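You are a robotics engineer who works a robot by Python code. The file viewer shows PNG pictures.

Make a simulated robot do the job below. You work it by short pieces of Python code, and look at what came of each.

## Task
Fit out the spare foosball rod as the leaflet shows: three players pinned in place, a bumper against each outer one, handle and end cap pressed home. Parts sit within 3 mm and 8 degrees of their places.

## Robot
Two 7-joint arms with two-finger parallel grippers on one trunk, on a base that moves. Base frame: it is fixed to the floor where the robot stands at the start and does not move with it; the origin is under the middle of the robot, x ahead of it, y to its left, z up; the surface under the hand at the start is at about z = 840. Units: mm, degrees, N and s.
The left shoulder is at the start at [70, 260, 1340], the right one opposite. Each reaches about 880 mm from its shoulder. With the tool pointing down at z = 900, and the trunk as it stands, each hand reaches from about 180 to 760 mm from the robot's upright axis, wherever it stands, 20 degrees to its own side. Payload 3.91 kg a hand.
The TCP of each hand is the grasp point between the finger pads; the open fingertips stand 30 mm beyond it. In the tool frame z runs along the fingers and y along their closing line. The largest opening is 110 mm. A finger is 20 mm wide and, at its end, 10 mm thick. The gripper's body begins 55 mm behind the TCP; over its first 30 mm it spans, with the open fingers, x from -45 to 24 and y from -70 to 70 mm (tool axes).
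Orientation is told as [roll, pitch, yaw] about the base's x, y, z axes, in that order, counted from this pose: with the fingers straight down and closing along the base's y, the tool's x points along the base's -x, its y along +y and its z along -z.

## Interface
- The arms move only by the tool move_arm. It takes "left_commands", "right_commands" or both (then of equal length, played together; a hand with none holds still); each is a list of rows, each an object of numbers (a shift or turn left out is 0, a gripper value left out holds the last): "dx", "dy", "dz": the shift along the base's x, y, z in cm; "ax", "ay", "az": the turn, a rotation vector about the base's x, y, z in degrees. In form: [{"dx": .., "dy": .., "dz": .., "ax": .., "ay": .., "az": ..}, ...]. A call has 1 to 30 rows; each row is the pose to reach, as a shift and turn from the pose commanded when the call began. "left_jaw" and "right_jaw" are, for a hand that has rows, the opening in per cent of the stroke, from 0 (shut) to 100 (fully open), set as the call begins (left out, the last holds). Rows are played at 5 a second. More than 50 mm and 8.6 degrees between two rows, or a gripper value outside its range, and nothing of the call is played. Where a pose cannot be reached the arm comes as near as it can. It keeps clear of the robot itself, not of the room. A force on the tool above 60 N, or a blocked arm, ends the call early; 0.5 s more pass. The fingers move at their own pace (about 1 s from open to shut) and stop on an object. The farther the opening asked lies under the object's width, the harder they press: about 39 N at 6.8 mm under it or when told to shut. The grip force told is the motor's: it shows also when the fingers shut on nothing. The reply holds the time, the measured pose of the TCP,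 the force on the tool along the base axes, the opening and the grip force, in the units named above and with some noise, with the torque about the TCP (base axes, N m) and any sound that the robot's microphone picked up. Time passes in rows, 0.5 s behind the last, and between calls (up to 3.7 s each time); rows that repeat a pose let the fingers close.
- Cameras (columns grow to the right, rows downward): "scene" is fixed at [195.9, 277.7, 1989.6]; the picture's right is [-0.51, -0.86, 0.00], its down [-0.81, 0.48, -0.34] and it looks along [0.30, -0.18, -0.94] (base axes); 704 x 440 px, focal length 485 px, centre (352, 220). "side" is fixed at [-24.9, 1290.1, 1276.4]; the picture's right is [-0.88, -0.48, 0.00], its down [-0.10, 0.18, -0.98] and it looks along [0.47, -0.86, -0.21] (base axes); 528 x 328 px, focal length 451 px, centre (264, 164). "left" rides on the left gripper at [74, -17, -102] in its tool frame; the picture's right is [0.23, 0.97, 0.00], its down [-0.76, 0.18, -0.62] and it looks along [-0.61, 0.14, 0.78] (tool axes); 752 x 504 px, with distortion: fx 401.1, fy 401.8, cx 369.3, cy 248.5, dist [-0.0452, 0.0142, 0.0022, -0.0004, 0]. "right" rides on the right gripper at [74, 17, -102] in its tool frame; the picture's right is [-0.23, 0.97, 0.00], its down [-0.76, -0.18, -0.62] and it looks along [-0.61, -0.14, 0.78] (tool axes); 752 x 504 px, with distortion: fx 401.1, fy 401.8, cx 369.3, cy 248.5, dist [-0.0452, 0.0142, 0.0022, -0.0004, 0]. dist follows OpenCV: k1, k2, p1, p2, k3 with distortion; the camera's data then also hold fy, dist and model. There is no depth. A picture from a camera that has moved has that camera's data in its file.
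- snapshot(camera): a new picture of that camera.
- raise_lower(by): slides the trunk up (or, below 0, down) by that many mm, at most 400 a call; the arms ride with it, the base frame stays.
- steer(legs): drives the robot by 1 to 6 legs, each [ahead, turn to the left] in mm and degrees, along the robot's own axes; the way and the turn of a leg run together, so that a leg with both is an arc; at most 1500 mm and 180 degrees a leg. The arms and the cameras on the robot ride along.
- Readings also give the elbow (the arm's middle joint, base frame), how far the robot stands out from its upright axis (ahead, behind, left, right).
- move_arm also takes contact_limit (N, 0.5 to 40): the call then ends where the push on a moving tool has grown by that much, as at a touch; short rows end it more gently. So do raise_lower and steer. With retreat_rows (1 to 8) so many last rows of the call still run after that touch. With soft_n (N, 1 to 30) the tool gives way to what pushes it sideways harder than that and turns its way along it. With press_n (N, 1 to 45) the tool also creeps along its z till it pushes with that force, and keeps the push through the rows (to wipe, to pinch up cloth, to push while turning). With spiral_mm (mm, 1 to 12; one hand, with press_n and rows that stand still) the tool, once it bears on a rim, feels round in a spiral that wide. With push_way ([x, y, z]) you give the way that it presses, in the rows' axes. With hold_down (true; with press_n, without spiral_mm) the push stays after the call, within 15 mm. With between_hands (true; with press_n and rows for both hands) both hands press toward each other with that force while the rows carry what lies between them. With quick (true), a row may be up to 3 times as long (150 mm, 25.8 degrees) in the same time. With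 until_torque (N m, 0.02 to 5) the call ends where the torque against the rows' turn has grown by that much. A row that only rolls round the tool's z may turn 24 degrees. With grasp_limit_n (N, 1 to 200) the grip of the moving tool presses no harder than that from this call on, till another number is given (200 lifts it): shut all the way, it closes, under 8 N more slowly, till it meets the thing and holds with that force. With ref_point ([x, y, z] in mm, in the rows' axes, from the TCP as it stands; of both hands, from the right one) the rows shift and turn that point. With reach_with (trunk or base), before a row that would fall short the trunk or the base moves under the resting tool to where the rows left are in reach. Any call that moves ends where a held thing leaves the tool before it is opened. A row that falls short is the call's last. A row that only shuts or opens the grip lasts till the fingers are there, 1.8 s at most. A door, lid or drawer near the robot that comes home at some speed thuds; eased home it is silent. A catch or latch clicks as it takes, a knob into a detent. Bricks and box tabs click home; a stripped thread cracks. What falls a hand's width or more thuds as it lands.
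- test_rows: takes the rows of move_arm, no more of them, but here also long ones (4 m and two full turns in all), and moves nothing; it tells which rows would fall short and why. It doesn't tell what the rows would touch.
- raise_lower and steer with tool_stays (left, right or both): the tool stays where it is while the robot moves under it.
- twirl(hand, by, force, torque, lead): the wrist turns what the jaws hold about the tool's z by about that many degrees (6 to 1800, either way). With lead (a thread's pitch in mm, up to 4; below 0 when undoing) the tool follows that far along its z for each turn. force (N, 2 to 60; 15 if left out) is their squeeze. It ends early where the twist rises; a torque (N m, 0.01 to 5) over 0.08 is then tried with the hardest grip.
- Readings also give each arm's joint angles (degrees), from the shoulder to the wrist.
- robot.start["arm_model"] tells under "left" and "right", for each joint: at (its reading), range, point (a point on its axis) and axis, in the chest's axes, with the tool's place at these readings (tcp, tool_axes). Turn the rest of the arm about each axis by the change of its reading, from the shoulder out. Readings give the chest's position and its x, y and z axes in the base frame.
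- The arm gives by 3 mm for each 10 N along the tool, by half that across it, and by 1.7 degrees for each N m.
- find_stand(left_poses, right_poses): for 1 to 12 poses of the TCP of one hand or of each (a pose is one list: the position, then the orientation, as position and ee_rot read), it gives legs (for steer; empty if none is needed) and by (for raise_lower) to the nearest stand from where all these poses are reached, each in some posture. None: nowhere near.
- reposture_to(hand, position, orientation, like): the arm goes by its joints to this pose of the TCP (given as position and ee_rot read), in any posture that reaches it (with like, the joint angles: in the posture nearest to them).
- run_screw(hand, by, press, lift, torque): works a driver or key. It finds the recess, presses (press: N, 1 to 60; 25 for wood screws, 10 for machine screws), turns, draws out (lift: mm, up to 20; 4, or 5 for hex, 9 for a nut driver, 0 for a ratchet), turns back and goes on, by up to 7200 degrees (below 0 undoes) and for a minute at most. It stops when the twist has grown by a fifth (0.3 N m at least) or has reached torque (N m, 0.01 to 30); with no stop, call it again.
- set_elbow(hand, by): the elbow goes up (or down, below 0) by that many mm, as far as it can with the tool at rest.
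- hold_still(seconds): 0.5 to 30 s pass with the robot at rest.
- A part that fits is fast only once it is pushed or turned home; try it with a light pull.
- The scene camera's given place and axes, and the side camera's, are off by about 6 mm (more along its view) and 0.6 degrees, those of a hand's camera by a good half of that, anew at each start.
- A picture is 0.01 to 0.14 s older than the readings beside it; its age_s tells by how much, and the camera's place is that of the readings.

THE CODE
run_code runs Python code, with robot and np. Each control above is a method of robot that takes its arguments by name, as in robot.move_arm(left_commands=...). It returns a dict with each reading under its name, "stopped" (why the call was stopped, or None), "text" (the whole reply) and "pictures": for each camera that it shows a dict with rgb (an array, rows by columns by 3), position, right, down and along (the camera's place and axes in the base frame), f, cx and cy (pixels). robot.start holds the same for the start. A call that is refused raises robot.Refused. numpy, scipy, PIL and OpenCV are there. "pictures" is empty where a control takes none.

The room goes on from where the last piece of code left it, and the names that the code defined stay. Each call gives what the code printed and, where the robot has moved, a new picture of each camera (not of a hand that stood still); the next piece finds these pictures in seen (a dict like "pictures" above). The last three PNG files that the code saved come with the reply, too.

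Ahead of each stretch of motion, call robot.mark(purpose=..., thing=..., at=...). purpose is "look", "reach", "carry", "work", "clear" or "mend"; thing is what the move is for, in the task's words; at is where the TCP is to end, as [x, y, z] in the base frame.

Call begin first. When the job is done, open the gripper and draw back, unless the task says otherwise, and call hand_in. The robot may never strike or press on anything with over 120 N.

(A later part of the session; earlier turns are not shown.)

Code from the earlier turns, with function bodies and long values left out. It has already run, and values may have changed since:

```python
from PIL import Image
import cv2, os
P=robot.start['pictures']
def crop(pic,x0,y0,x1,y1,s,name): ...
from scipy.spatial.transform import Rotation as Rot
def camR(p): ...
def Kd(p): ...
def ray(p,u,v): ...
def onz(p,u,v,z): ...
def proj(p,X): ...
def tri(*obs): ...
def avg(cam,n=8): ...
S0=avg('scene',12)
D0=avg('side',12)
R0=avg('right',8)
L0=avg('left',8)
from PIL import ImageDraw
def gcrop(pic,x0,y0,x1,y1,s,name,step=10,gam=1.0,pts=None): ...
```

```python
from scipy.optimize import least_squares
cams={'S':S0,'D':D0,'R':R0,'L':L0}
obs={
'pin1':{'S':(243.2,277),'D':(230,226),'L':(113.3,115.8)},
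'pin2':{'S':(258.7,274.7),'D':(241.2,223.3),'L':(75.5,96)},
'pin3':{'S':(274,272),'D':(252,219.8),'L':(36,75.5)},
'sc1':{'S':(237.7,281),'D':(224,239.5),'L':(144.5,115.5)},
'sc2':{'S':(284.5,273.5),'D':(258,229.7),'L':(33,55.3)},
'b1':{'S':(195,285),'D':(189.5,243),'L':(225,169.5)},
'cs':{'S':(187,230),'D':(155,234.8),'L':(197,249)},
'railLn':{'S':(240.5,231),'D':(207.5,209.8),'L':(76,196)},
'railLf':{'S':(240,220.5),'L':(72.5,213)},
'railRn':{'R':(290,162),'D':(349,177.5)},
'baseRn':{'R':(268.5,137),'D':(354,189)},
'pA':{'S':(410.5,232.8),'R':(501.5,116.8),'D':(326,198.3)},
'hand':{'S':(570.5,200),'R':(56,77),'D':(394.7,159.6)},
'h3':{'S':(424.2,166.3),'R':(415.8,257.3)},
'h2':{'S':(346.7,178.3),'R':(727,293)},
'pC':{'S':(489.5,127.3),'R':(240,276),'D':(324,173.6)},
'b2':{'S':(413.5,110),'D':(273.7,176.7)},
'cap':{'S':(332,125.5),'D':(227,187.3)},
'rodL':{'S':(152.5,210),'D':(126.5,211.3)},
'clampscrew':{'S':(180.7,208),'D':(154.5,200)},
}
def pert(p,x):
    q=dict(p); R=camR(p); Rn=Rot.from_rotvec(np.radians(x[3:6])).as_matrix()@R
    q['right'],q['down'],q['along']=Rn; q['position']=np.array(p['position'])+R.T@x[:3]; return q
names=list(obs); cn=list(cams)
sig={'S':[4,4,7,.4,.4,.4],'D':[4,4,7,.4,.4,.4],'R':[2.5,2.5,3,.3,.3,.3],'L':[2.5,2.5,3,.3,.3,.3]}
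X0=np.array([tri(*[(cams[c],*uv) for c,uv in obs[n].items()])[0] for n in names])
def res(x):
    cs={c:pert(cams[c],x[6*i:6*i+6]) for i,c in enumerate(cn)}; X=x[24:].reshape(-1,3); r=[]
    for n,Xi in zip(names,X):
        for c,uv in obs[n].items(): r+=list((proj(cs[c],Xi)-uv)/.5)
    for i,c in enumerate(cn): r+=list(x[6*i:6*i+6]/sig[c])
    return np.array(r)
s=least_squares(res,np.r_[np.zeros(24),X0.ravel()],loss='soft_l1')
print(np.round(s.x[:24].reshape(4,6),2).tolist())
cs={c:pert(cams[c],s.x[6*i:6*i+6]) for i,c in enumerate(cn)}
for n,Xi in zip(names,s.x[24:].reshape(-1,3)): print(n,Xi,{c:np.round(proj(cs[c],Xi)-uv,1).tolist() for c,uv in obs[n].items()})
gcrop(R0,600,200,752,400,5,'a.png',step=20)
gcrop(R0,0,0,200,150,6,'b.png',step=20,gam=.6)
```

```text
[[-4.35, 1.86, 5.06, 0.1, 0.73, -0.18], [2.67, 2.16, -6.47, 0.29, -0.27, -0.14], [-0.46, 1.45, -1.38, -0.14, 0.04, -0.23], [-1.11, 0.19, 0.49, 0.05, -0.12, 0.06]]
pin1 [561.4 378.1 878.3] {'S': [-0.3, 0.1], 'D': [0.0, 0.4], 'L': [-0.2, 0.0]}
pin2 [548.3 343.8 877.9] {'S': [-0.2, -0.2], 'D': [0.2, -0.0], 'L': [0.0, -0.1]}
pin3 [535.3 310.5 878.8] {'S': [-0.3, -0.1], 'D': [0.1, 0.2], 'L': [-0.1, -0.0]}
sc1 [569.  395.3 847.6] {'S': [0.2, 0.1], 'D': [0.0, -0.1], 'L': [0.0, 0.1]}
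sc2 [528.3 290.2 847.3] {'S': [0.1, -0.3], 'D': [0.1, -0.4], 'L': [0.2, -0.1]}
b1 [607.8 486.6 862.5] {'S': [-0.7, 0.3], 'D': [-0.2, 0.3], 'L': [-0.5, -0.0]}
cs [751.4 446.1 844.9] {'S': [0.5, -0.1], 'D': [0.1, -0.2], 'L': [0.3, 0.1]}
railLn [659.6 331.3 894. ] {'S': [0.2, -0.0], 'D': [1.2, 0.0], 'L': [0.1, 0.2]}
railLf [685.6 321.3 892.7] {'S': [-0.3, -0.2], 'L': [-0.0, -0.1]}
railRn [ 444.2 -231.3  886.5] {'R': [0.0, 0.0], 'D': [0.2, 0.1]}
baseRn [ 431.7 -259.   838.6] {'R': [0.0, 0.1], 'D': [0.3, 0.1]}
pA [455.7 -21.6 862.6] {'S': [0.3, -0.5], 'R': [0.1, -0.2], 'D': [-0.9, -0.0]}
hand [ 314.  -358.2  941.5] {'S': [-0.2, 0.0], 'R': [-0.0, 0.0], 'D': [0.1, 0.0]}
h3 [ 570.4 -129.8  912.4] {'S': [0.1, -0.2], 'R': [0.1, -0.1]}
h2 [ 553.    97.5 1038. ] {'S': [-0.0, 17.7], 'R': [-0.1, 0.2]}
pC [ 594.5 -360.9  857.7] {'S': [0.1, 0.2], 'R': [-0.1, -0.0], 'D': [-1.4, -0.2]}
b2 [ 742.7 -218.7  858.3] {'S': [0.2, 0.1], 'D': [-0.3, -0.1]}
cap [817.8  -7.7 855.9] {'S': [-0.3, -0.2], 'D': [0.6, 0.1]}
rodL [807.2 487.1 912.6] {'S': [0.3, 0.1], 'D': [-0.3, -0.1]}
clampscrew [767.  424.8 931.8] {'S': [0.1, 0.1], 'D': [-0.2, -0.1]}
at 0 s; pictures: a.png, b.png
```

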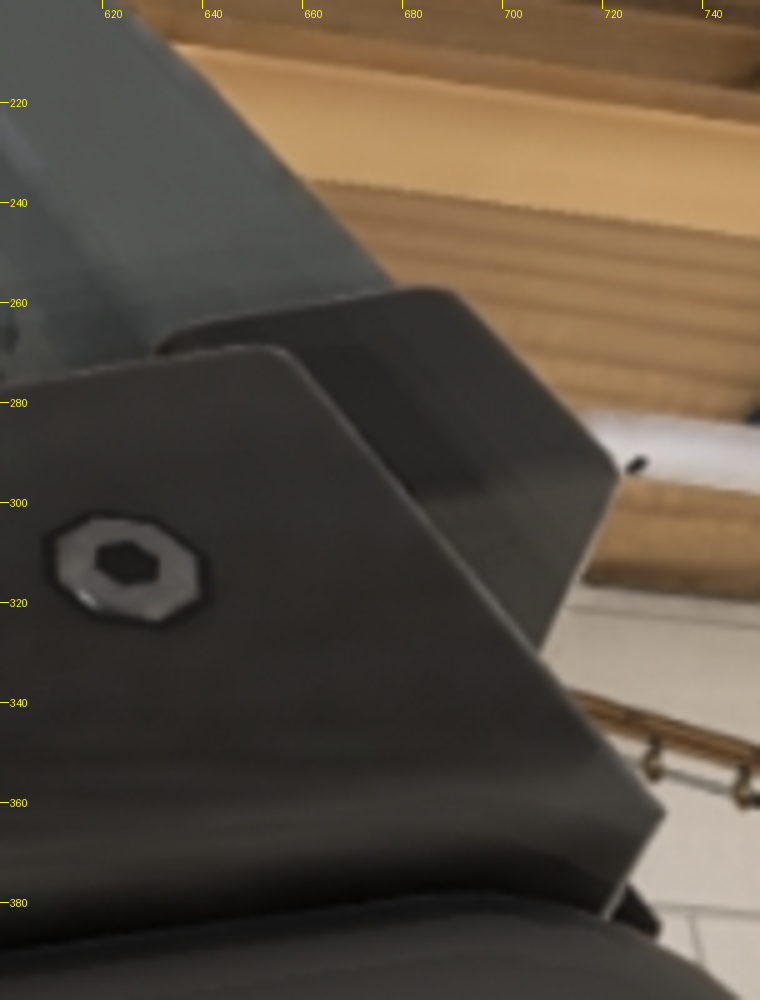

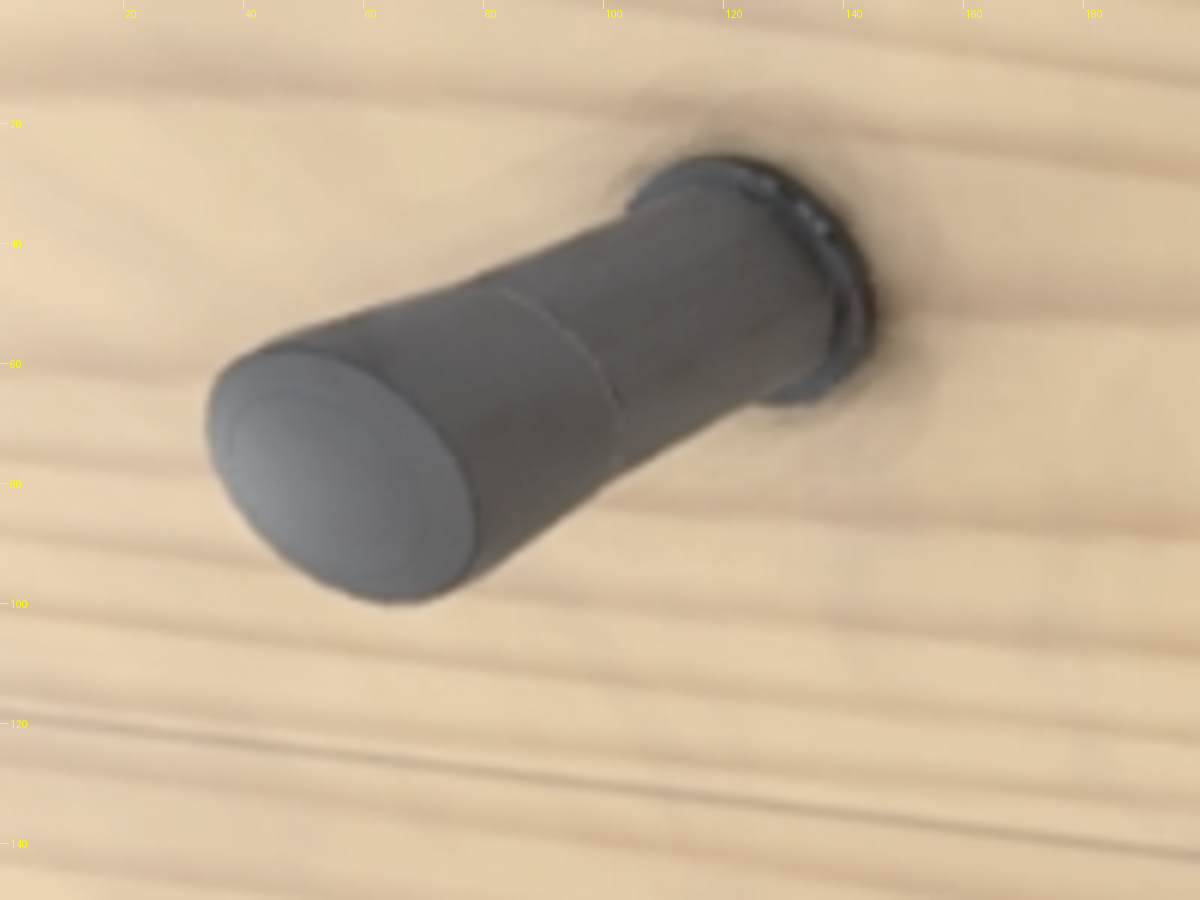

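```python
del obs['h2']
obs['h1']={'S':(268.6,190.6),'R':(726.6,292.5)}
obs['lfBR']={'S':(313.3,157),'D':(226,200.5)}
obs['lfBL']={'S':(153.7,182.5),'D':(103.5,228.5)}
obs['lfTL']={'S':(105.5,71),'D':(77,128.7)}
obs['tabNL']={'S':(80.5,347),'L':(465,205),'D':(95,314)}
del obs['tabNL']
names=list(obs)
X0=np.array([tri(*[(cams[c],*uv) for c,uv in obs[n].items()])[0] for n in names])
s=least_squares(res,np.r_[np.zeros(24),X0.ravel()],loss='soft_l1')
print(np.round(s.x[:24].reshape(4,6),2).tolist())
cs={c:pert(cams[c],s.x[6*i:6*i+6]) for i,c in enumerate(cn)}
PT=dict(zip(names,s.x[24:].reshape(-1,3)))
for n,Xi in PT.items(): print(n,Xi,{c:np.round(proj(cs[c],Xi)-uv,1).tolist() for c,uv in obs[n].items()})
Sc,Dc=cs['S'],cs['D']
for n,(u,v) in dict(NL=(80.5,347),FL=(90,101),FR=(574,29),NR=(667,258)).items(): print(n,onz(Sc,u,v,838))
print('rod end',onz(Dc,350.5,165.3,907))
src=np.float32([[105.5,71],[295,44],[313.3,157],[153.7,182.5]]); dst=np.float32([[0,0],[1500,0],[1500,1050],[0,1050]])
Image.fromarray(cv2.warpPerspective(S0['rgb'],cv2.getPerspectiveTransform(src,dst),(1500,1050),flags=cv2.INTER_LANCZOS4)).save('a.png')
```

```text
[[-4.33, -0.11, 5.17, 0.17, 0.72, -0.21], [3.01, 2.46, -7.73, 0.26, -0.26, -0.19], [-0.2, 0.5, -1.74, -0.02, 0.06, -0.08], [-1.29, 0.41, 0.42, 0.08, -0.1, 0.06]]
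pin1 [561.9 377.6 878.3] {'S': [-0.3, 0.1], 'D': [-0.0, 0.4], 'L': [-0.2, 0.0]}
pin2 [548.8 343.4 878. ] {'S': [-0.2, -0.2], 'D': [0.1, -0.0], 'L': [0.0, -0.1]}
pin3 [535.7 310.  878.8] {'S': [-0.3, -0.1], 'D': [0.1, 0.2], 'L': [-0.1, -0.0]}
sc1 [569.5 394.9 847.7] {'S': [0.2, 0.1], 'D': [0.0, -0.1], 'L': [0.1, 0.1]}
sc2 [528.7 289.8 847.5] {'S': [0.2, -0.3], 'D': [0.1, -0.4], 'L': [0.2, -0.1]}
b1 [608.4 486.2 862.5] {'S': [-0.7, 0.4], 'D': [-0.2, 0.3], 'L': [-0.5, -0.0]}
cs [752.1 445.7 845. ] {'S': [0.4, -0.1], 'D': [0.1, -0.2], 'L': [0.3, 0.1]}
railLn [660.1 330.8 894.2] {'S': [0.1, -0.0], 'D': [1.2, 0.0], 'L': [0.1, 0.2]}
railLf [686.1 320.8 892.9] {'S': [-0.3, -0.2], 'L': [-0.0, -0.2]}
railRn [ 444.  -231.4  886.8] {'R': [0.0, 0.0], 'D': [0.2, 0.1]}
baseRn [ 431.7 -259.2  838.8] {'R': [0.0, 0.1], 'D': [0.3, 0.1]}
pA [455.1 -21.8 862.7] {'S': [0.4, -0.2], 'R': [0.1, -0.1], 'D': [-0.8, 0.0]}
hand [ 314.  -358.5  941.7] {'S': [-0.1, 0.0], 'R': [-0.0, 0.0], 'D': [0.1, 0.0]}
h3 [ 570.2 -129.7  912.5] {'S': [-0.0, 0.0], 'R': [-0.0, 0.0]}
pC [ 594.3 -360.7  858.7] {'S': [-0.0, 0.1], 'R': [-0.1, -0.1], 'D': [-1.4, -0.3]}
b2 [ 742.5 -218.9  858.9] {'S': [0.1, 0.1], 'D': [-0.2, -0.1]}
cap [817.6  -8.  856.5] {'S': [-0.3, -0.2], 'D': [0.7, 0.2]}
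rodL [807.9 486.6 912.8] {'S': [0.2, 0.1], 'D': [-0.2, -0.1]}
clampscrew [767.6 424.3 932. ] {'S': [0.1, 0.0], 'D': [-0.1, -0.0]}
h1 [710.  226.5 911.5] {'S': [-0.0, 0.1], 'R': [-0.0, 0.1]}
lfBR [770.2  76.7 837.4] {'S': [-0.0, -0.0], 'D': [0.0, 0.0]}
lfBL [918.6 468.  840.6] {'S': [0.1, 0.1], 'D': [-0.1, -0.1]}
lfTL [1059.   411.2 1102.3] {'S': [0.0, 0.0], 'D': [-0.0, -0.0]}
NL [621.  777.5 838. ]
FL [1244.   523.8  838. ]
FR [ 739.5 -776.8  838. ]
NR [  86.9 -523.7  838. ]
rod end [ 475.4 -343.4  907. ]
at 0 s; pictures: a.png
```

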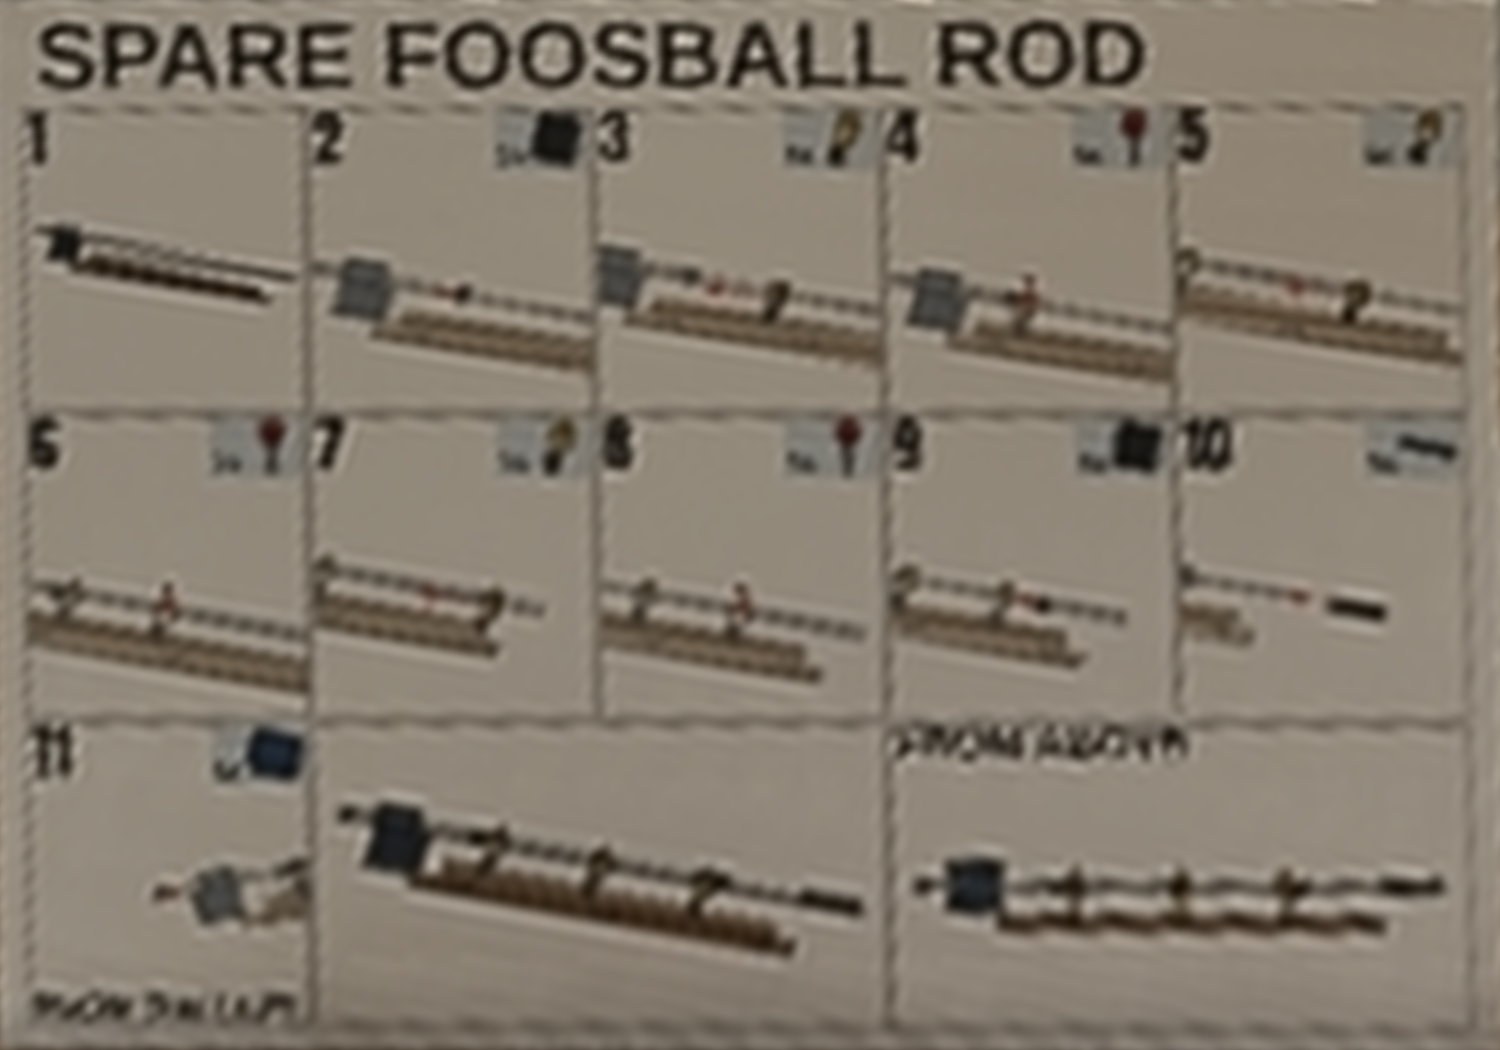

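```python
AM=robot.start['arm_model']
def rodr(a,t):
    K=np.array([[0,-a[2],a[1]],[a[2],0,-a[0]],[-a[1],a[0],0]]); return np.eye(3)+np.sin(t)*K+(1-np.cos(t))*K@K
class Arm:
    def __init__(s,m):
        s.q0=np.array(m['at']); s.lim=np.array(m['range']); s.p=np.array(m['point']); a=np.array(m['axis']); s.a=a/np.linalg.norm(a,axis=1)[:,None]
        s.t=np.array(m['tcp']); s.R=Rot.from_matrix(np.array(m['tool_axes']).T).as_matrix()
    def fk(s,q):
        R=np.eye(3);t=np.zeros(3);ps=[];ax=[]
        for i in range(7):
            ps.append(R@s.p[i]+t); ax.append(R@s.a[i])
            Ri=rodr(s.a[i],np.radians(q[i]-s.q0[i])); t=R@(s.p[i]-Ri@s.p[i])+t; R=R@Ri
        return R@s.t+t,R@s.R,np.array(ps),np.array(ax)
    def ik(s,p,R,q,it=60,mar=3):
        q=np.array(q,float); lo=s.lim[:,0]+mar; hi=s.lim[:,1]-mar; mid=s.lim.mean(1); hw=(hi-lo)/2
        for k in range(it):
            t,Rc,ps,ax=s.fk(q); e=np.r_[(p-t)/300,Rot.from_matrix(R@Rc.T).as_rotvec()]
            J=np.r_[np.cross(ax,t-ps).T/300,ax.T]
            x=(q-mid)/hw; w=np.ones(7)
            for rep in range(2):
                Jw=J*w; Ji=Jw.T@np.linalg.inv(Jw@Jw.T+1e-3*np.eye(6)); dq=w*(Ji@e)
                if k<it-8: dq+=w*((np.eye(7)-Ji@Jw)@(-0.25*x**5))
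                bad=((q<=lo+1e-6)&(dq<0))|((q>=hi-1e-6)&(dq>0))
                if not bad.any(): break
                w[bad]=0
            dq*=min(1,0.4/max(1e-9,np.abs(dq).max())); q=np.clip(q+np.degrees(dq),lo,hi)
        t,Rc,_,_=s.fk(q); err=np.linalg.norm(p-t)+3*np.degrees(Rot.from_matrix(R@Rc.T).magnitude())
        return q,err,np.min(np.minimum(q-s.lim[:,0],s.lim[:,1]-q))
ARM={h:Arm(AM[h]) for h in ['left','right']}
for h in ARM:
    t,R,ps,ax=ARM[h].fk([0,0,0,2,0,0,0]); print(h,t,ps,np.round(ax,2).tolist(),np.round(R,2).tolist(),np.linalg.norm(ps[5]-ps[1]))
PSI=-21.2
N=np.array([np.cos(np.radians(PSI)),np.sin(np.radians(PSI)),0]);U=np.array([-N[1],N[0],0]);Z=np.array([0,0,1.])
def W(n,u,z): return n*N+u*U+z*Z
def B(p): return np.array([p@N,p@U,p[2]])
for n,X in PT.items(): print(n,B(X))
for n,(u,v,z) in dict(Bhole=(360,110,862),Bfoot=(384,117,868),Bhead=(350,108.5,855),Ahole=(410.5,232.8,862),Afoot=(438.5,233.5,868),Chole=(489.5,127.3,862),Cfoot=(464,129.5,868),legR=(508,300,0),legL=(227,349,0),NL=(80.5,347,838),NR=(667,258,838),FL=(90,101,838),FR=(574,29,838)).items(): print(n,B(onz(Sc,u,v,z)))
gcrop(S0,330,230,704,440,4,'a.png',step=20,gam=.7)
gcrop(D0,330,0,528,328,4,'b.png',step=20,gam=.6)
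```

```text
left [  87.2  260.1 -878.7] [[  69.8  187.5    0.1]
 [  69.8  259.9    0.1]
 [  69.7  259.9 -113.5]
 [ 100.8  260.  -378.3]
 [  77.9  260.  -611.3]
 [  80.6  260.1 -688.8]
 [  82.5  260.1 -743.7]] [[0.0, -1.0, -0.0], [1.0, -0.0, 0.0], [-0.0, -0.0, 1.0], [-0.0, -1.0, -0.0], [1.0, -0.0, 0.03], [-0.0, -1.0, -0.0], [-0.03, -0.0, 1.0]] [[-1.0, 0.0, 0.03], [0.0, 1.0, 0.0], [-0.03, 0.0, -1.0]] 688.959844800986
right [  87.5 -260.4 -878.9] [[  69.8 -188.     0. ]
 [  69.8 -260.4   -0. ]
 [  69.9 -260.4 -113.6]
 [ 100.9 -260.4 -378.5]
 [  78.1 -260.4 -611.5]
 [  80.8 -260.4 -689.1]
 [  82.8 -260.4 -744. ]] [[0.0, -1.0, -0.0], [-1.0, 0.0, -0.0], [0.0, 0.0, -1.0], [0.0, -1.0, -0.0], [-1.0, -0.0, -0.04], [0.0, -1.0, 0.0], [0.04, -0.0, -1.0]] [[-1.0, -0.0, 0.04], [-0.0, 1.0, -0.0], [-0.04, -0.0, -1.0]] 689.1257855184682
pin1 [387.3 555.2 878.3]
pin2 [387.5 518.6 878. ]
pin3 [387.3 482.8 878.8]
sc1 [388.2 574.1 847.7]
sc2 [388.2 461.4 847.5]
b1 [391.4 673.3 862.5]
cs [540.  687.5 845. ]
railLn [495.8 547.1 894.2]
railLf [523.7 547.2 892.9]
railRn [497.6 -55.2 886.8]
baseRn [496.2 -85.6 838.8]
pA [432.2 144.2 862.7]
hand [ 422.4 -220.6  941.7]
h3 [578.5  85.3 912.5]
pC [ 684.6 -121.4  858.7]
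b2 [771.4  64.5 858.9]
cap [765.2 288.2 856.5]
rodL [577.2 745.8 912.8]
clampscrew [562.2 673.1 932. ]
h1 [580.  468.  911.5]
lfBR [690.4 350.  837.4]
lfBL [687.2 768.5 840.6]
lfTL [ 838.6  766.3 1102.3]
Bhole [795.  206.4 862. ]
Bfoot [758.9 148.2 868. ]
Bhead [808.8 231.4 855. ]
Ahole [432.2 145.2 862. ]
Afoot [417.1  80.  868. ]
Chole [ 683.3 -120.2  862. ]
Cfoot [685.3 -50.6 868. ]
legR [ 347.5 -331.4    0. ]
legL [346.7 820.2   0. ]
NL [297.8 949.5 838. ]
NR [ 270.4 -456.8  838. ]
FL [970.4 938.2 838. ]
FR [ 970.4 -456.8  838. ]
at 0 s; pictures: a.png, b.png
```

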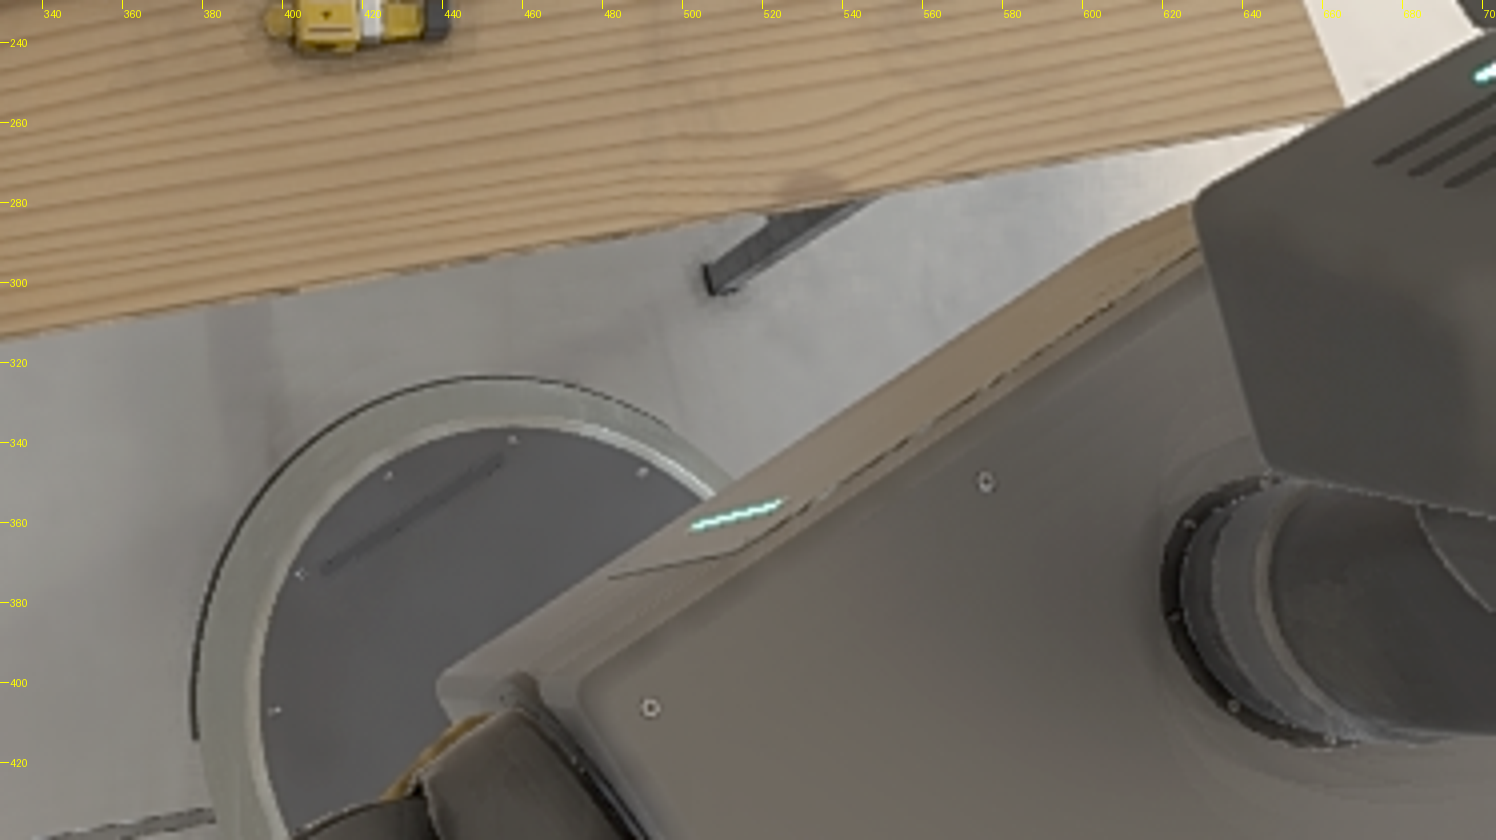

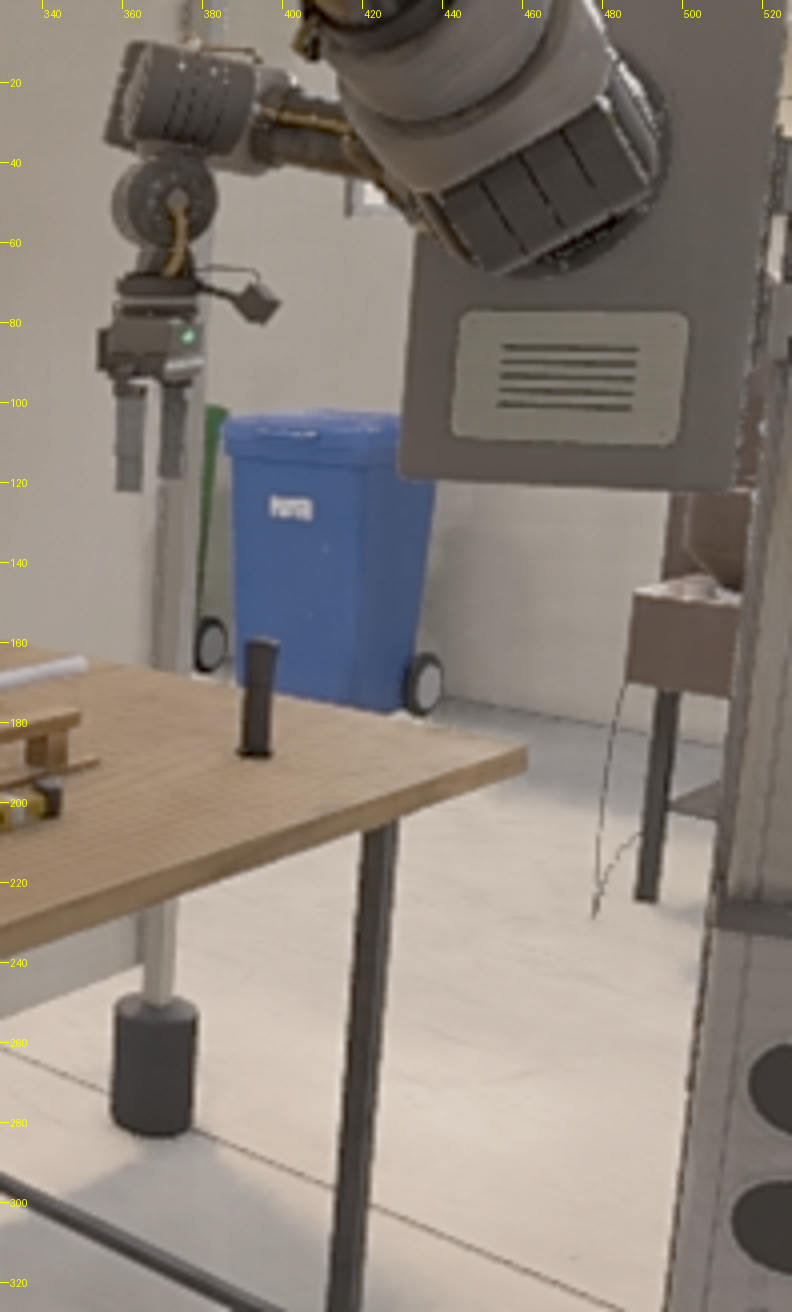

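```python
def unit(v): v=np.array(v,float); return v/np.linalg.norm(v)
def TR(z,x):
    z=unit(z); x=unit(x-z*(x@z)); return np.array([x,np.cross(z,x),z]).T
def az(a): return np.cos(np.radians(a))*N+np.sin(np.radians(a))*U   # azimuth in bench frame
def tilt(a,t,cam):  # tool points down, tilted by t toward azimuth a; cam=+1: camera on upper/forward side
    d=az(a); t=np.radians(t); z=-Z*np.cos(t)+d*np.sin(t); return TR(z,cam*(d*np.cos(t)+Z*np.sin(t)))
R0m=np.diag([-1.,1,-1])
def toR(rpy): return Rot.from_euler('xyz',rpy,degrees=True).as_matrix()@R0m
def torpy(R): return Rot.from_matrix(R@R0m.T).as_euler('xyz',degrees=True)
def chest(st):
    n0,u0,hd,zc=st; return W(n0,u0,zc),Rot.from_euler('z',PSI+hd,degrees=True).as_matrix()
rng=np.random.default_rng(0)
def best(h,p,R,st,seeds=None):
    c,Rc=chest(st); pl=Rc.T@(p-c); Rl=Rc.T@R; A=ARM[h]; out=None
    if np.linalg.norm(pl-190*Rl[:,2]-A.p[1])>690: return None
    for q in seeds or [[40,40,0,80,0,0,j7] for j7 in (-120,0,120)]+[[60,60,-60,80,-30,30,j7] for j7 in (-120,0,120)]+[[20,80,40,80,-30,30,j7] for j7 in (-120,120)]:
        q,e,m=A.ik(pl,Rl,q,it=35)
        if e<1.5 and (out is None or m>out[1]): out=(q,m)
    return out
def gp(p,R,d=18): return p-d*R[:,2],R
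tasks={
'b2 camup':('right',*gp(W(771,65,857),tilt(30,55,1))),
'b2 camdn':('right',*gp(W(771,65,857),tilt(30,47,-1))),
'bs0 trail camfwd':('right',*gp(W(579,-170,905),tilt(90,43,1))),
'bs1 trail camfwd':('right',*gp(W(579,500,905),tilt(90,43,1))),
'bs0 lead camlow':('right',*gp(W(579,-170,905),tilt(-90,35,-1))),
'pl0 camhead':('right',*gp(W(548,-170,905),tilt(0,0,1))),
'pl1 camhead':('right',*gp(W(548,468,905),tilt(0,0,1))),
'pl0 camfoot':('right',*gp(W(548,-170,905),tilt(0,0,-1))),
'pl1 camfoot':('right',*gp(W(548,468,905),tilt(0,0,-1))),
'A camhead':('right',*gp(W(425,115,851),tilt(77,0,1))),
'B camhead':('right',*gp(W(779,180,851),tilt(58,0,1))),
'C camhead':('right',*gp(W(684,-90,851),tilt(-91,0,1))),
'A camfoot':('right',*gp(W(425,115,851),tilt(77,0,-1))),
'B camfoot':('right',*gp(W(779,180,851),tilt(58,0,-1))),
'C camfoot':('right',*gp(W(684,-90,851),tilt(-91,0,-1))),
'Hpick':('right',*gp(W(422,-220,920),tilt(0,30,-1))),
'Hplace':('right',*gp(W(579,-230,905),tilt(90,60,1))),
'L pin':('left',*gp(W(387,520,874),tilt(0,0,-1),26)),
'L h1':('left',*gp(W(579,468,921),tilt(0,0,-1),26)),
'L h3':('left',*gp(W(579,86,921),tilt(0,0,-1),26)),
'L b1':('left',*gp(W(391,673,857),tilt(0,55,1))),
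'L b1 dn':('left',*gp(W(391,673,857),tilt(0,47,-1))),
'L bs0':('left',*gp(W(579,-170,905),tilt(-90,35,-1))),
'L bs0 up':('left',*gp(W(579,-170,905),tilt(-90,43,1))),
'L cap':('left',*gp(W(765,288,850),tilt(45,25,-1))),
'L capplace':('left',*gp(W(579,770,905),tilt(-90,65,1))),
}
import time
for st in [(200,200,0,1250),(230,130,10,1250),(200,80,21.2,1250)]:
    t0=time.time();print(st)
    for k,(h,p,R) in tasks.items():
        o=best(h,p,R,st); print('  ',k,None if o is None else (np.round(o[0]).astype(int).tolist(),round(o[1])))
    print(time.time()-t0)
```

```text
(200, 200, 0, 1250)
   b2 camup ([23, 33, -43, 110, -23, -45, -126], 34)
   b2 camdn ([25, 27, -32, 108, -48, -52, 65], 36)
   bs0 trail camfwd ([69, 80, -92, 110, -49, 27, -149], 23)
   bs1 trail camfwd ([65, -15, -87, 80, -48, -22, -104], 8)
   bs0 lead camlow ([103, 18, -142, 129, -79, -10, -74], 5)
   pl0 camhead ([96, 62, -115, 135, -74, -12, -19], 9)
   pl1 camhead None
   pl0 camfoot ([97, 61, -117, 135, -73, -12, 161], 9)
   pl1 camfoot None
   A camhead ([88, -12, -125, 141, -68, -28, -19], 3)
   B camhead ([87, -5, -113, 59, -68, 9, -81], 16)
   C camhead ([88, 39, -112, 104, -68, -7, 65], 16)
   A camfoot ([88, -12, -126, 141, -67, -28, 161], 3)
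   B camfoot ([86, -5, -111, 58, -70, 7, 97], 14)
   C camfoot ([89, 39, -113, 104, -67, -7, -115], 17)
   Hpick None
   Hplace ([73, 79, -107, 89, -41, 56, -162], 10)
   L pin None
   L h1 None
   L h3 ([100, -20, -110, 93, -66, 8, -157], 3)
   L b1 ([-49, 3, 64, 130, -61, -6, -142], 14)
   L b1 dn ([-51, 9, 62, 134, -63, -14, 48], 10)
   L bs0 None
   L bs0 up None
   L cap ([91, -6, -125, 80, -72, -11, -136], 12)
   L capplace ([58, 72, -117, 47, 42, 98, -105], 17)
4.842702627182007
(230, 130, 10, 1250)
   b2 camup ([39, 44, -84, 120, 16, -57, -122], 24)
   b2 camdn ([13, 26, -27, 119, -42, -65, 64], 25)
   bs0 trail camfwd ([-36, 74, 20, 127, -58, 14, -143], 17)
   bs1 trail camfwd ([63, -16, -85, 78, -47, -29, -100], 7)
   bs0 lead camlow None
   pl0 camhead None
   pl1 camhead None
   pl0 camfoot None
   pl1 camfoot None
   A camhead ([82, -20, -120, 140, -78, -25, 2], 3)
   B camhead ([88, 1, -113, 74, -67, 4, -64], 17)
   C camhead ([87, 45, -114, 121, -69, -14, 85], 15)
   A camfoot None
   B camfoot ([87, 2, -111, 73, -69, 3, 115], 15)
   C camfoot ([87, 45, -114, 121, -69, -14, -95], 15)
   Hpick None
   Hplace ([9, 96, -63, 110, -11, 45, -150], 22)
   L pin None
   L h1 ([101, 41, -116, 130, -70, -5, 166], 6)
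   L h3 ([99, -20, -107, 102, -68, 4, -158], 3)
   L b1 ([-46, 20, 57, 121, -59, -3, -140], 20)
   L b1 dn ([-47, 25, 56, 125, -63, -11, 49], 19)
   L bs0 None
   L bs0 up None
   L cap ([91, -7, -124, 84, -71, -15, -141], 13)
   L capplace None
4.025789499282837
(200, 80, 21.2, 1250)
   b2 camup ([38, 48, -86, 121, 28, -61, -125], 23)
   b2 camdn ([3, 14, -6, 121, -36, -70, 43], 23)
   bs0 trail camfwd ([32, 100, -82, 132, -15, 9, -140], 12)
   bs1 trail camfwd ([67, -10, -85, 74, -44, -27, -97], 13)
   bs0 lead camlow None
   pl0 camhead None
   pl1 camhead None
   pl0 camfoot None
   pl1 camfoot None
   A camhead ([87, -15, -121, 136, -70, -24, 3], 8)
   B camhead ([88, 9, -113, 73, -67, 4, -61], 17)
   C camhead ([86, 52, -113, 123, -69, -16, 91], 15)
   A camfoot None
   B camfoot ([87, 10, -110, 73, -69, 3, 117], 15)
   C camfoot ([86, 52, -112, 123, -69, -16, -89], 15)
   Hpick None
   Hplace ([-23, 104, -59, 115, 27, 39, -141], 29)
   L pin ([92, 57, -117, 137, -71, -18, 146], 7)
   L h1 ([100, 31, -114, 108, -70, 2, 145], 14)
   L h3 None
   L b1 ([-33, 42, 33, 113, -48, -7, -134], 31)
   L b1 dn ([-31, 47, 31, 115, -54, -13, 54], 29)
   L bs0 None
   L bs0 up None
   L cap ([39, -8, -46, 75, -8, -99, 75], 15)
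   L capplace None
3.8733463287353516
at 0 s; pictures: none, as the robot has not moved
```

```python
def best2(h,pl,Rl):
    A=ARM[h]
    if np.linalg.norm(pl-190*Rl[:,2]-A.p[1])>690: return -1
    out=-1
    for q in [[85,30,-110,100,-60,0,0],[20,40,-20,100,-30,-30,0],[-20,70,30,110,-50,0,0]]:
        q,e,m=A.ik(pl,Rl,q,it=28)
        if e<1.5: out=max(out,m)
    return out
import copy
ARMf=copy.deepcopy(ARM)
sv=ARM['right'].lim.copy(); ARM['right'].lim[6]=[-720,720]
t0=time.time()
for zc in (1260,1340,1420):
  for tl in (0,20):
    print('zc',zc,'tilt',tl,' cols du -400..500')
    for dn in (250,330,410,490,570,650):
        row=[]
        for du in range(-400,501,100):
            t=np.radians(tl); Rl=TR([np.sin(t),0,-np.cos(t)],np.array([1.,0,0]))
            pl=np.array([70+dn,-260+du,905-zc])-18*Rl[:,2]
            row.append('%3d'%best2('right',pl,Rl))
        print(dn,' '.join(row))
ARM['right'].lim=sv
print(time.time()-t0)
```

```text
zc 1260 tilt 0  cols du -400..500
250  10  28  14   4  -1   4  14   9  -1  -1
330  15  16  10  12  15  17  18  13  -1  -1
410  11  11  12  13  15  17  18  14  -1  -1
490   8  12  13  14  15  16  16  10  -1  -1
570  -1  -1  12  13  14  14  14  -1  -1  -1
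650  -1  -1  -1  -1  -1  -1  -1  -1  -1  -1
zc 1260 tilt 20  cols du -400..500
250  39  20   5  -1  -1  -1   3  -1  -1  -1
330  40  30  16   7   3   7  14   5  -1  -1
410  30  28  23  18  16  16  15  12  -1  -1
490  28  27  24  20  18  17  17  14  -1  -1
570  22  26  25  22  20  19  17  12  -1  -1
650  -1  16  26  24  22  20  18   5  -1  -1
zc 1340 tilt 0  cols du -400..500
250  25  23  18  14  11  14  16  10  -1  -1
330  20  19  17  16  16  17  17  13  -1  -1
410  18  18  17  17  17  17  17  14  -1  -1
490  -1  17  17  17  17  17  16   8  -1  -1
570  -1  -1  19  16  16  15  10  -1  -1  -1
650  -1  -1  -1  -1  -1  -1  -1  -1  -1  -1
zc 1340 tilt 20  cols du -400..500
250  46  28  15   6  -1   4   5  -1  -1  -1
330  49  38  26  17  14  13  11   7  -1  -1
410  42  40  35  27  20  16  15  12  -1  -1
490  37  36  33  28  23  20  17  15   3  -1
570  14  35  33  29  26  23  20  12  -1  -1
650  -1  -1  27  31  29  27  17  -1  -1  -1
zc 1420 tilt 0  cols du -400..500
250  37  35  30  22  17  16  15  12  -1  -1
330  30  29  26  22  19  18  17  14  -1  -1
410  27  26  24  22  20  19  17  13  -1  -1
490  -1  25  23  22  20  19  17   6  -1  -1
570  -1  -1  -1  21  21  18  12  -1  -1  -1
650  -1  -1  -1  -1  -1  -1  -1  -1  -1  -1
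zc 1420 tilt 20  cols du -400..500
250  55  39  27  19  17   7   5  14  10  -1
330  54  48  37  29  27  15  12   9   8  -1
410  52  51  47  40  30  22  17  14   6  -1
490  33  46  43  38  32  27  23  17  -1  -1
570  -1  29  41  38  35  31  25   9  -1  -1
650  -1  -1  -1  20  27  20  -1  -1  -1  -1
11.753098011016846
at 0 s; pictures: none, as the robot has not moved
```

```python
def brod(a,t):
    K=np.array([[0,-a[2],a[1]],[a[2],0,-a[0]],[-a[1],a[0],0]]); return np.eye(3)+np.sin(t)[:,None,None]*K+(1-np.cos(t))[:,None,None]*(K@K)
def bfk(A,q):
    n=len(q);R=np.tile(np.eye(3),(n,1,1));t=np.zeros((n,3));ps=[];ax=[]
    for i in range(7):
        ps.append(R@A.p[i]+t); ax.append(R@A.a[i]); Ri=brod(A.a[i],np.radians(q[:,i]-A.q0[i]))
        t=np.einsum('nij,nj->ni',R,A.p[i]-Ri@A.p[i])+t; R=R@Ri
    return R@A.t+t,R@A.R,np.stack(ps,1),np.stack(ax,1)
def bik(A,p,R,q0,it=26,free7=True):
    lim=A.lim.copy()
    if free7: lim[6]=[-720,720]
    q=np.tile(np.array(q0,float),(len(p),1)); lo=lim[:,0]+1;hi=lim[:,1]-1;mid=lim.mean(1);hw=(hi-lo)/2
    for k in range(it):
        t,Rc,ps,ax=bfk(A,q); e=np.c_[(p-t)/300,Rot.from_matrix(R@Rc.transpose(0,2,1)).as_rotvec()]
        J=np.concatenate([np.cross(ax,t[:,None]-ps)/300,ax],2).transpose(0,2,1)
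        Ji=J.transpose(0,2,1)@np.linalg.inv(J@J.transpose(0,2,1)+1e-3*np.eye(6))
        dq=np.einsum('nij,nj->ni',Ji,e)
        if k<it-4:
            m1=q-lim[:,0];m2=lim[:,1]-q; g=0.5*(np.exp(-m1/10)-np.exp(-m2/10))
            dq+=np.einsum('nij,nj->ni',np.eye(7)-Ji@J,g)
        dq*=np.minimum(1,0.5/np.maximum(1e-9,np.abs(dq).max(1)))[:,None]; q=np.clip(q+np.degrees(dq),lo,hi)
    t,Rc,_,_=bfk(A,q); err=np.linalg.norm(p-t,axis=1)+3*np.degrees(Rot.from_matrix(R@Rc.transpose(0,2,1)).magnitude())
    return q,np.where(err<2,np.minimum(q-lim[:,0],lim[:,1]-q).min(1),-1)
import itertools
G=np.array(list(itertools.product(range(60,241,45),range(50,451,50),range(-40,41,10),(1310,1400))),float)
Cs=np.array([chest(g)[0] for g in G]);CR=np.array([chest(g)[1] for g in G])
def feas(h,p,R):
    A=ARM[h]; pl=np.einsum('nji,nj->ni',CR,p-Cs); Rl=CR.transpose(0,2,1)@R
    ok=np.linalg.norm(pl-190*Rl[:,:,2]-A.p[1],axis=1)<680; out=np.full(len(G),-1.)
    if ok.any():
        out[ok]=np.max([bik(A,pl[ok],Rl[ok],q)[1] for q in ([85,30,-110,100,-60,0,0],[10,50,-10,100,-30,-10,0])],0)
    return out
T2={
'Rb2':('right',*gp(W(771,65,857),tilt(30,50,1))),
'Rbs0':('right',*gp(W(579,-170,905),tilt(90,40,1))),
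'Rbs1':('right',*gp(W(579,500,905),tilt(90,40,1))),
'Rp0':('right',*gp(W(546,-170,905),tilt(0,20,1),24)),
'Rp1':('right',*gp(W(546,468,905),tilt(0,20,1),24)),
'Rp2':('right',*gp(W(546,277,905),tilt(0,20,1),24)),
'RA':('right',*gp(W(425,113,851),tilt(77,20,1),24)),
'RB':('right',*gp(W(778,178,851),tilt(58,20,1),24)),
'RC':('right',*gp(W(684,-87,851),tilt(-91,20,1),24)),
'RH0':('right',*gp(W(422,-220,920),tilt(-30,25,-1))),
'RH1':('right',*gp(W(579,-260,905),tilt(90,65,1))),
'Rpin':('right',*gp(W(387,483,874),tilt(0,0,-1),26)),
'Rh3':('right',*gp(W(579,86,921),tilt(0,0,-1),26)),
'Lpin':('left',*gp(W(387,483,874),tilt(0,0,-1),26)),
'Lpin1':('left',*gp(W(387,555,874),tilt(0,0,-1),26)),
'Lh1':('left',*gp(W(579,468,921),tilt(0,0,-1),26)),
'Lh2':('left',*gp(W(579,277,921),tilt(0,0,-1),26)),
'Lh3':('left',*gp(W(579,86,921),tilt(0,0,-1),26)),
'Lb1':('left',*gp(W(391,673,857),tilt(20,50,1))),
'Lbs0':('left',*gp(W(579,-170,905),tilt(-90,40,1))),
'Lbs1':('left',*gp(W(579,500,905),tilt(-90,40,1))),
'Lcap':('left',*gp(W(765,288,850),tilt(45,25,-1))),
'Rcap':('right',*gp(W(765,288,850),tilt(60,25,-1))),
'Lcap1':('left',*gp(W(579,770,905),tilt(-90,65,1))),
}
t0=time.time(); F={k:feas(*v) for k,v in T2.items()}; print(time.time()-t0)
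def show(keys,top=8):
    m=np.min([F[k].reshape(-1,2).max(1) for k in keys],0); o=np.argsort(-m)[:top]
    print(keys); print('   ',[(G[2*i][:3].astype(int).tolist(),round(m[i])) for i in o])
show(['Rb2','Rbs0','Rbs1','Rp0','Rp1','RA','Lpin1','Lh1','Lh2','Lpin'])
show(['Rb2','Rbs0','Rbs1','Rp0','Rp1','RA','RB','RC','Lpin1','Lh1','Lh2','Lpin'])
show(['Rb2','Rbs0','Rp0','Rp1','RA','RB','RC','Lpin1','Lh1','Lh2','Rpin','Rh3','RH0','RH1'])
show(['Rb2','Rbs0','Rp0','Rp1','RA','RB','RC','Lpin1','Lh1','Lh2','Lpin','Lh3','RH0','RH1'])
show(['Lb1','Lbs0','Lbs1'])
show(['Lb1','Lbs0','Lh3','Lpin','RH0','RH1','Lcap','Lcap1'])
show(['Lh3','Lpin','Rb2','Rbs0','RH0','RH1','Lcap','Lcap1'])
show(['Lcap','Lcap1'])
```

```text
7.583378076553345
['Rb2', 'Rbs0', 'Rbs1', 'Rp0', 'Rp1', 'RA', 'Lpin1', 'Lh1', 'Lh2', 'Lpin']
    [([150, 400, -10], 11), ([195, 400, -10], 10), ([240, 400, -10], 8), ([195, 350, 0], 8), ([195, 400, -20], 8), ([195, 350, -10], 8), ([240, 300, 0], 7), ([240, 350, 0], 7)]
['Rb2', 'Rbs0', 'Rbs1', 'Rp0', 'Rp1', 'RA', 'RB', 'RC', 'Lpin1', 'Lh1', 'Lh2', 'Lpin']
    [([150, 400, -10], 11), ([195, 400, -10], 10), ([240, 400, -10], 8), ([195, 350, 0], 8), ([195, 400, -20], 8), ([195, 350, -10], 8), ([240, 300, 0], 7), ([240, 350, 0], 7)]
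['Rb2', 'Rbs0', 'Rp0', 'Rp1', 'RA', 'RB', 'RC', 'Lpin1', 'Lh1', 'Lh2', 'Rpin', 'Rh3', 'RH0', 'RH1']
    [([240, 300, 10], 6), ([240, 300, 0], 5), ([240, 350, 10], 4), ([195, 300, 0], 4), ([240, 300, -10], 2), ([150, 250, 20], 2), ([195, 300, 20], 2), ([195, 200, 30], 1)]
['Rb2', 'Rbs0', 'Rp0', 'Rp1', 'RA', 'RB', 'RC', 'Lpin1', 'Lh1', 'Lh2', 'Lpin', 'Lh3', 'RH0', 'RH1']
    [([240, 300, -10], 1), ([240, 300, 30], -1), ([240, 300, 40], -1), ([240, 350, -40], -1), ([240, 350, -30], -1), ([240, 350, -20], -1), ([240, 350, -10], -1), ([240, 350, 0], -1)]
['Lb1', 'Lbs0', 'Lbs1']
    [([60, 50, -10], 23), ([60, 50, -20], 23), ([105, 50, -10], 23), ([60, 100, -20], 23), ([105, 50, -20], 22), ([150, 50, -10], 22), ([60, 50, -30], 22), ([105, 100, -10], 21)]
['Lb1', 'Lbs0', 'Lh3', 'Lpin', 'RH0', 'RH1', 'Lcap', 'Lcap1']
    [([195, 200, -20], 7), ([240, 200, -20], 7), ([195, 200, -10], 6), ([240, 200, -10], 5), ([195, 250, -20], 5), ([195, 200, -30], 5), ([240, 250, -20], 3), ([240, 200, -30], 2)]
['Lh3', 'Lpin', 'Rb2', 'Rbs0', 'RH0', 'RH1', 'Lcap', 'Lcap1']
    [([240, 200, -30], 8), ([195, 200, -30], 8), ([195, 200, -10], 8), ([195, 200, -20], 7), ([240, 200, -20], 7), ([150, 250, -10], 7), ([240, 250, -30], 6), ([240, 200, -10], 6)]
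['Lcap', 'Lcap1']
    [([150, 250, -20], 25), ([60, 400, -40], 25), ([60, 300, -30], 25), ([60, 450, -40], 23), ([150, 350, -30], 23), ([105, 350, -30], 23), ([105, 400, -40], 22), ([105, 350, -40], 22)]
at 0 s; pictures: none, as the robot has not moved
```

```python
rs=[robot.snapshot(camera='right') for i in range(6)]
print(rs[0].keys()); print(rs[0]['text'])
for r in rs: print(r['pictures']['right']['position'],np.round(r['pictures']['right']['along'],4).tolist(),r.get('right_position'),r.get('right_ee_rot'))
def toolframe(r,h): return np.array(r[h+'_position'],float),toR(r[h+'_ee_rot'])
for h,p in (('right',R0),('left',L0)):
    t,R=toolframe(robot.start,h); p0=robot.start['pictures'][h]
    print(h,R.T@(p0['position']-t),np.round(camR(p0)@R,4).tolist())
    pts=[t+R@np.array([x,y,30]) for y in (-55,55) for x in (-10,10)]
    print(proj(p0,pts))
t,R=toolframe(robot.start,'right'); pts=proj(robot.start['pictures']['right'],[t+R@np.array([x,y,z]) for y in (-55,55,-65,65) for x in (-10,10) for z in (30,0)])
gcrop(R0,130,170,290,330,7,'a.png',pts=pts,gam=.7)
gcrop(R0,490,110,650,270,7,'b.png',pts=pts,gam=.7)
```

```text
dict_keys(['stopped', 'text', 'taken', 'pictures'])
taken
[ 290.1 -115.4 1243.7] [0.6064, -0.141, -0.7826] None None
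[ 290.1 -115.4 1243.7] [0.6064, -0.141, -0.7826] None None
[ 290.1 -115.4 1243.7] [0.6064, -0.141, -0.7826] None None
[ 290.1 -115.4 1243.7] [0.6064, -0.141, -0.7826] None None
[ 290.1 -115.4 1243.7] [0.6064, -0.141, -0.7826] None None
[ 290.1 -115.4 1243.7] [0.6064, -0.141, -0.7826] None None
right [  73.6   16.4 -103.1] [[-0.2264, 0.974, -0.0003], [-0.7612, -0.1771, -0.6238], [-0.6078, -0.141, 0.7815]]
[[246.5 232.2]
 [225.3 191.2]
 [519.7 178.7]
 [519.4 128.7]]
left [  74.   -16.3 -103.2] [[0.2267, 0.9739, -0.0004], [-0.7619, 0.1771, -0.6231], [-0.6068, 0.1416, 0.7821]]
[[218.3 179.8]
 [218.5 130. ]
 [490.9 233.2]
 [512.  192.3]]
at 0 s; pictures: a.png, b.png
```

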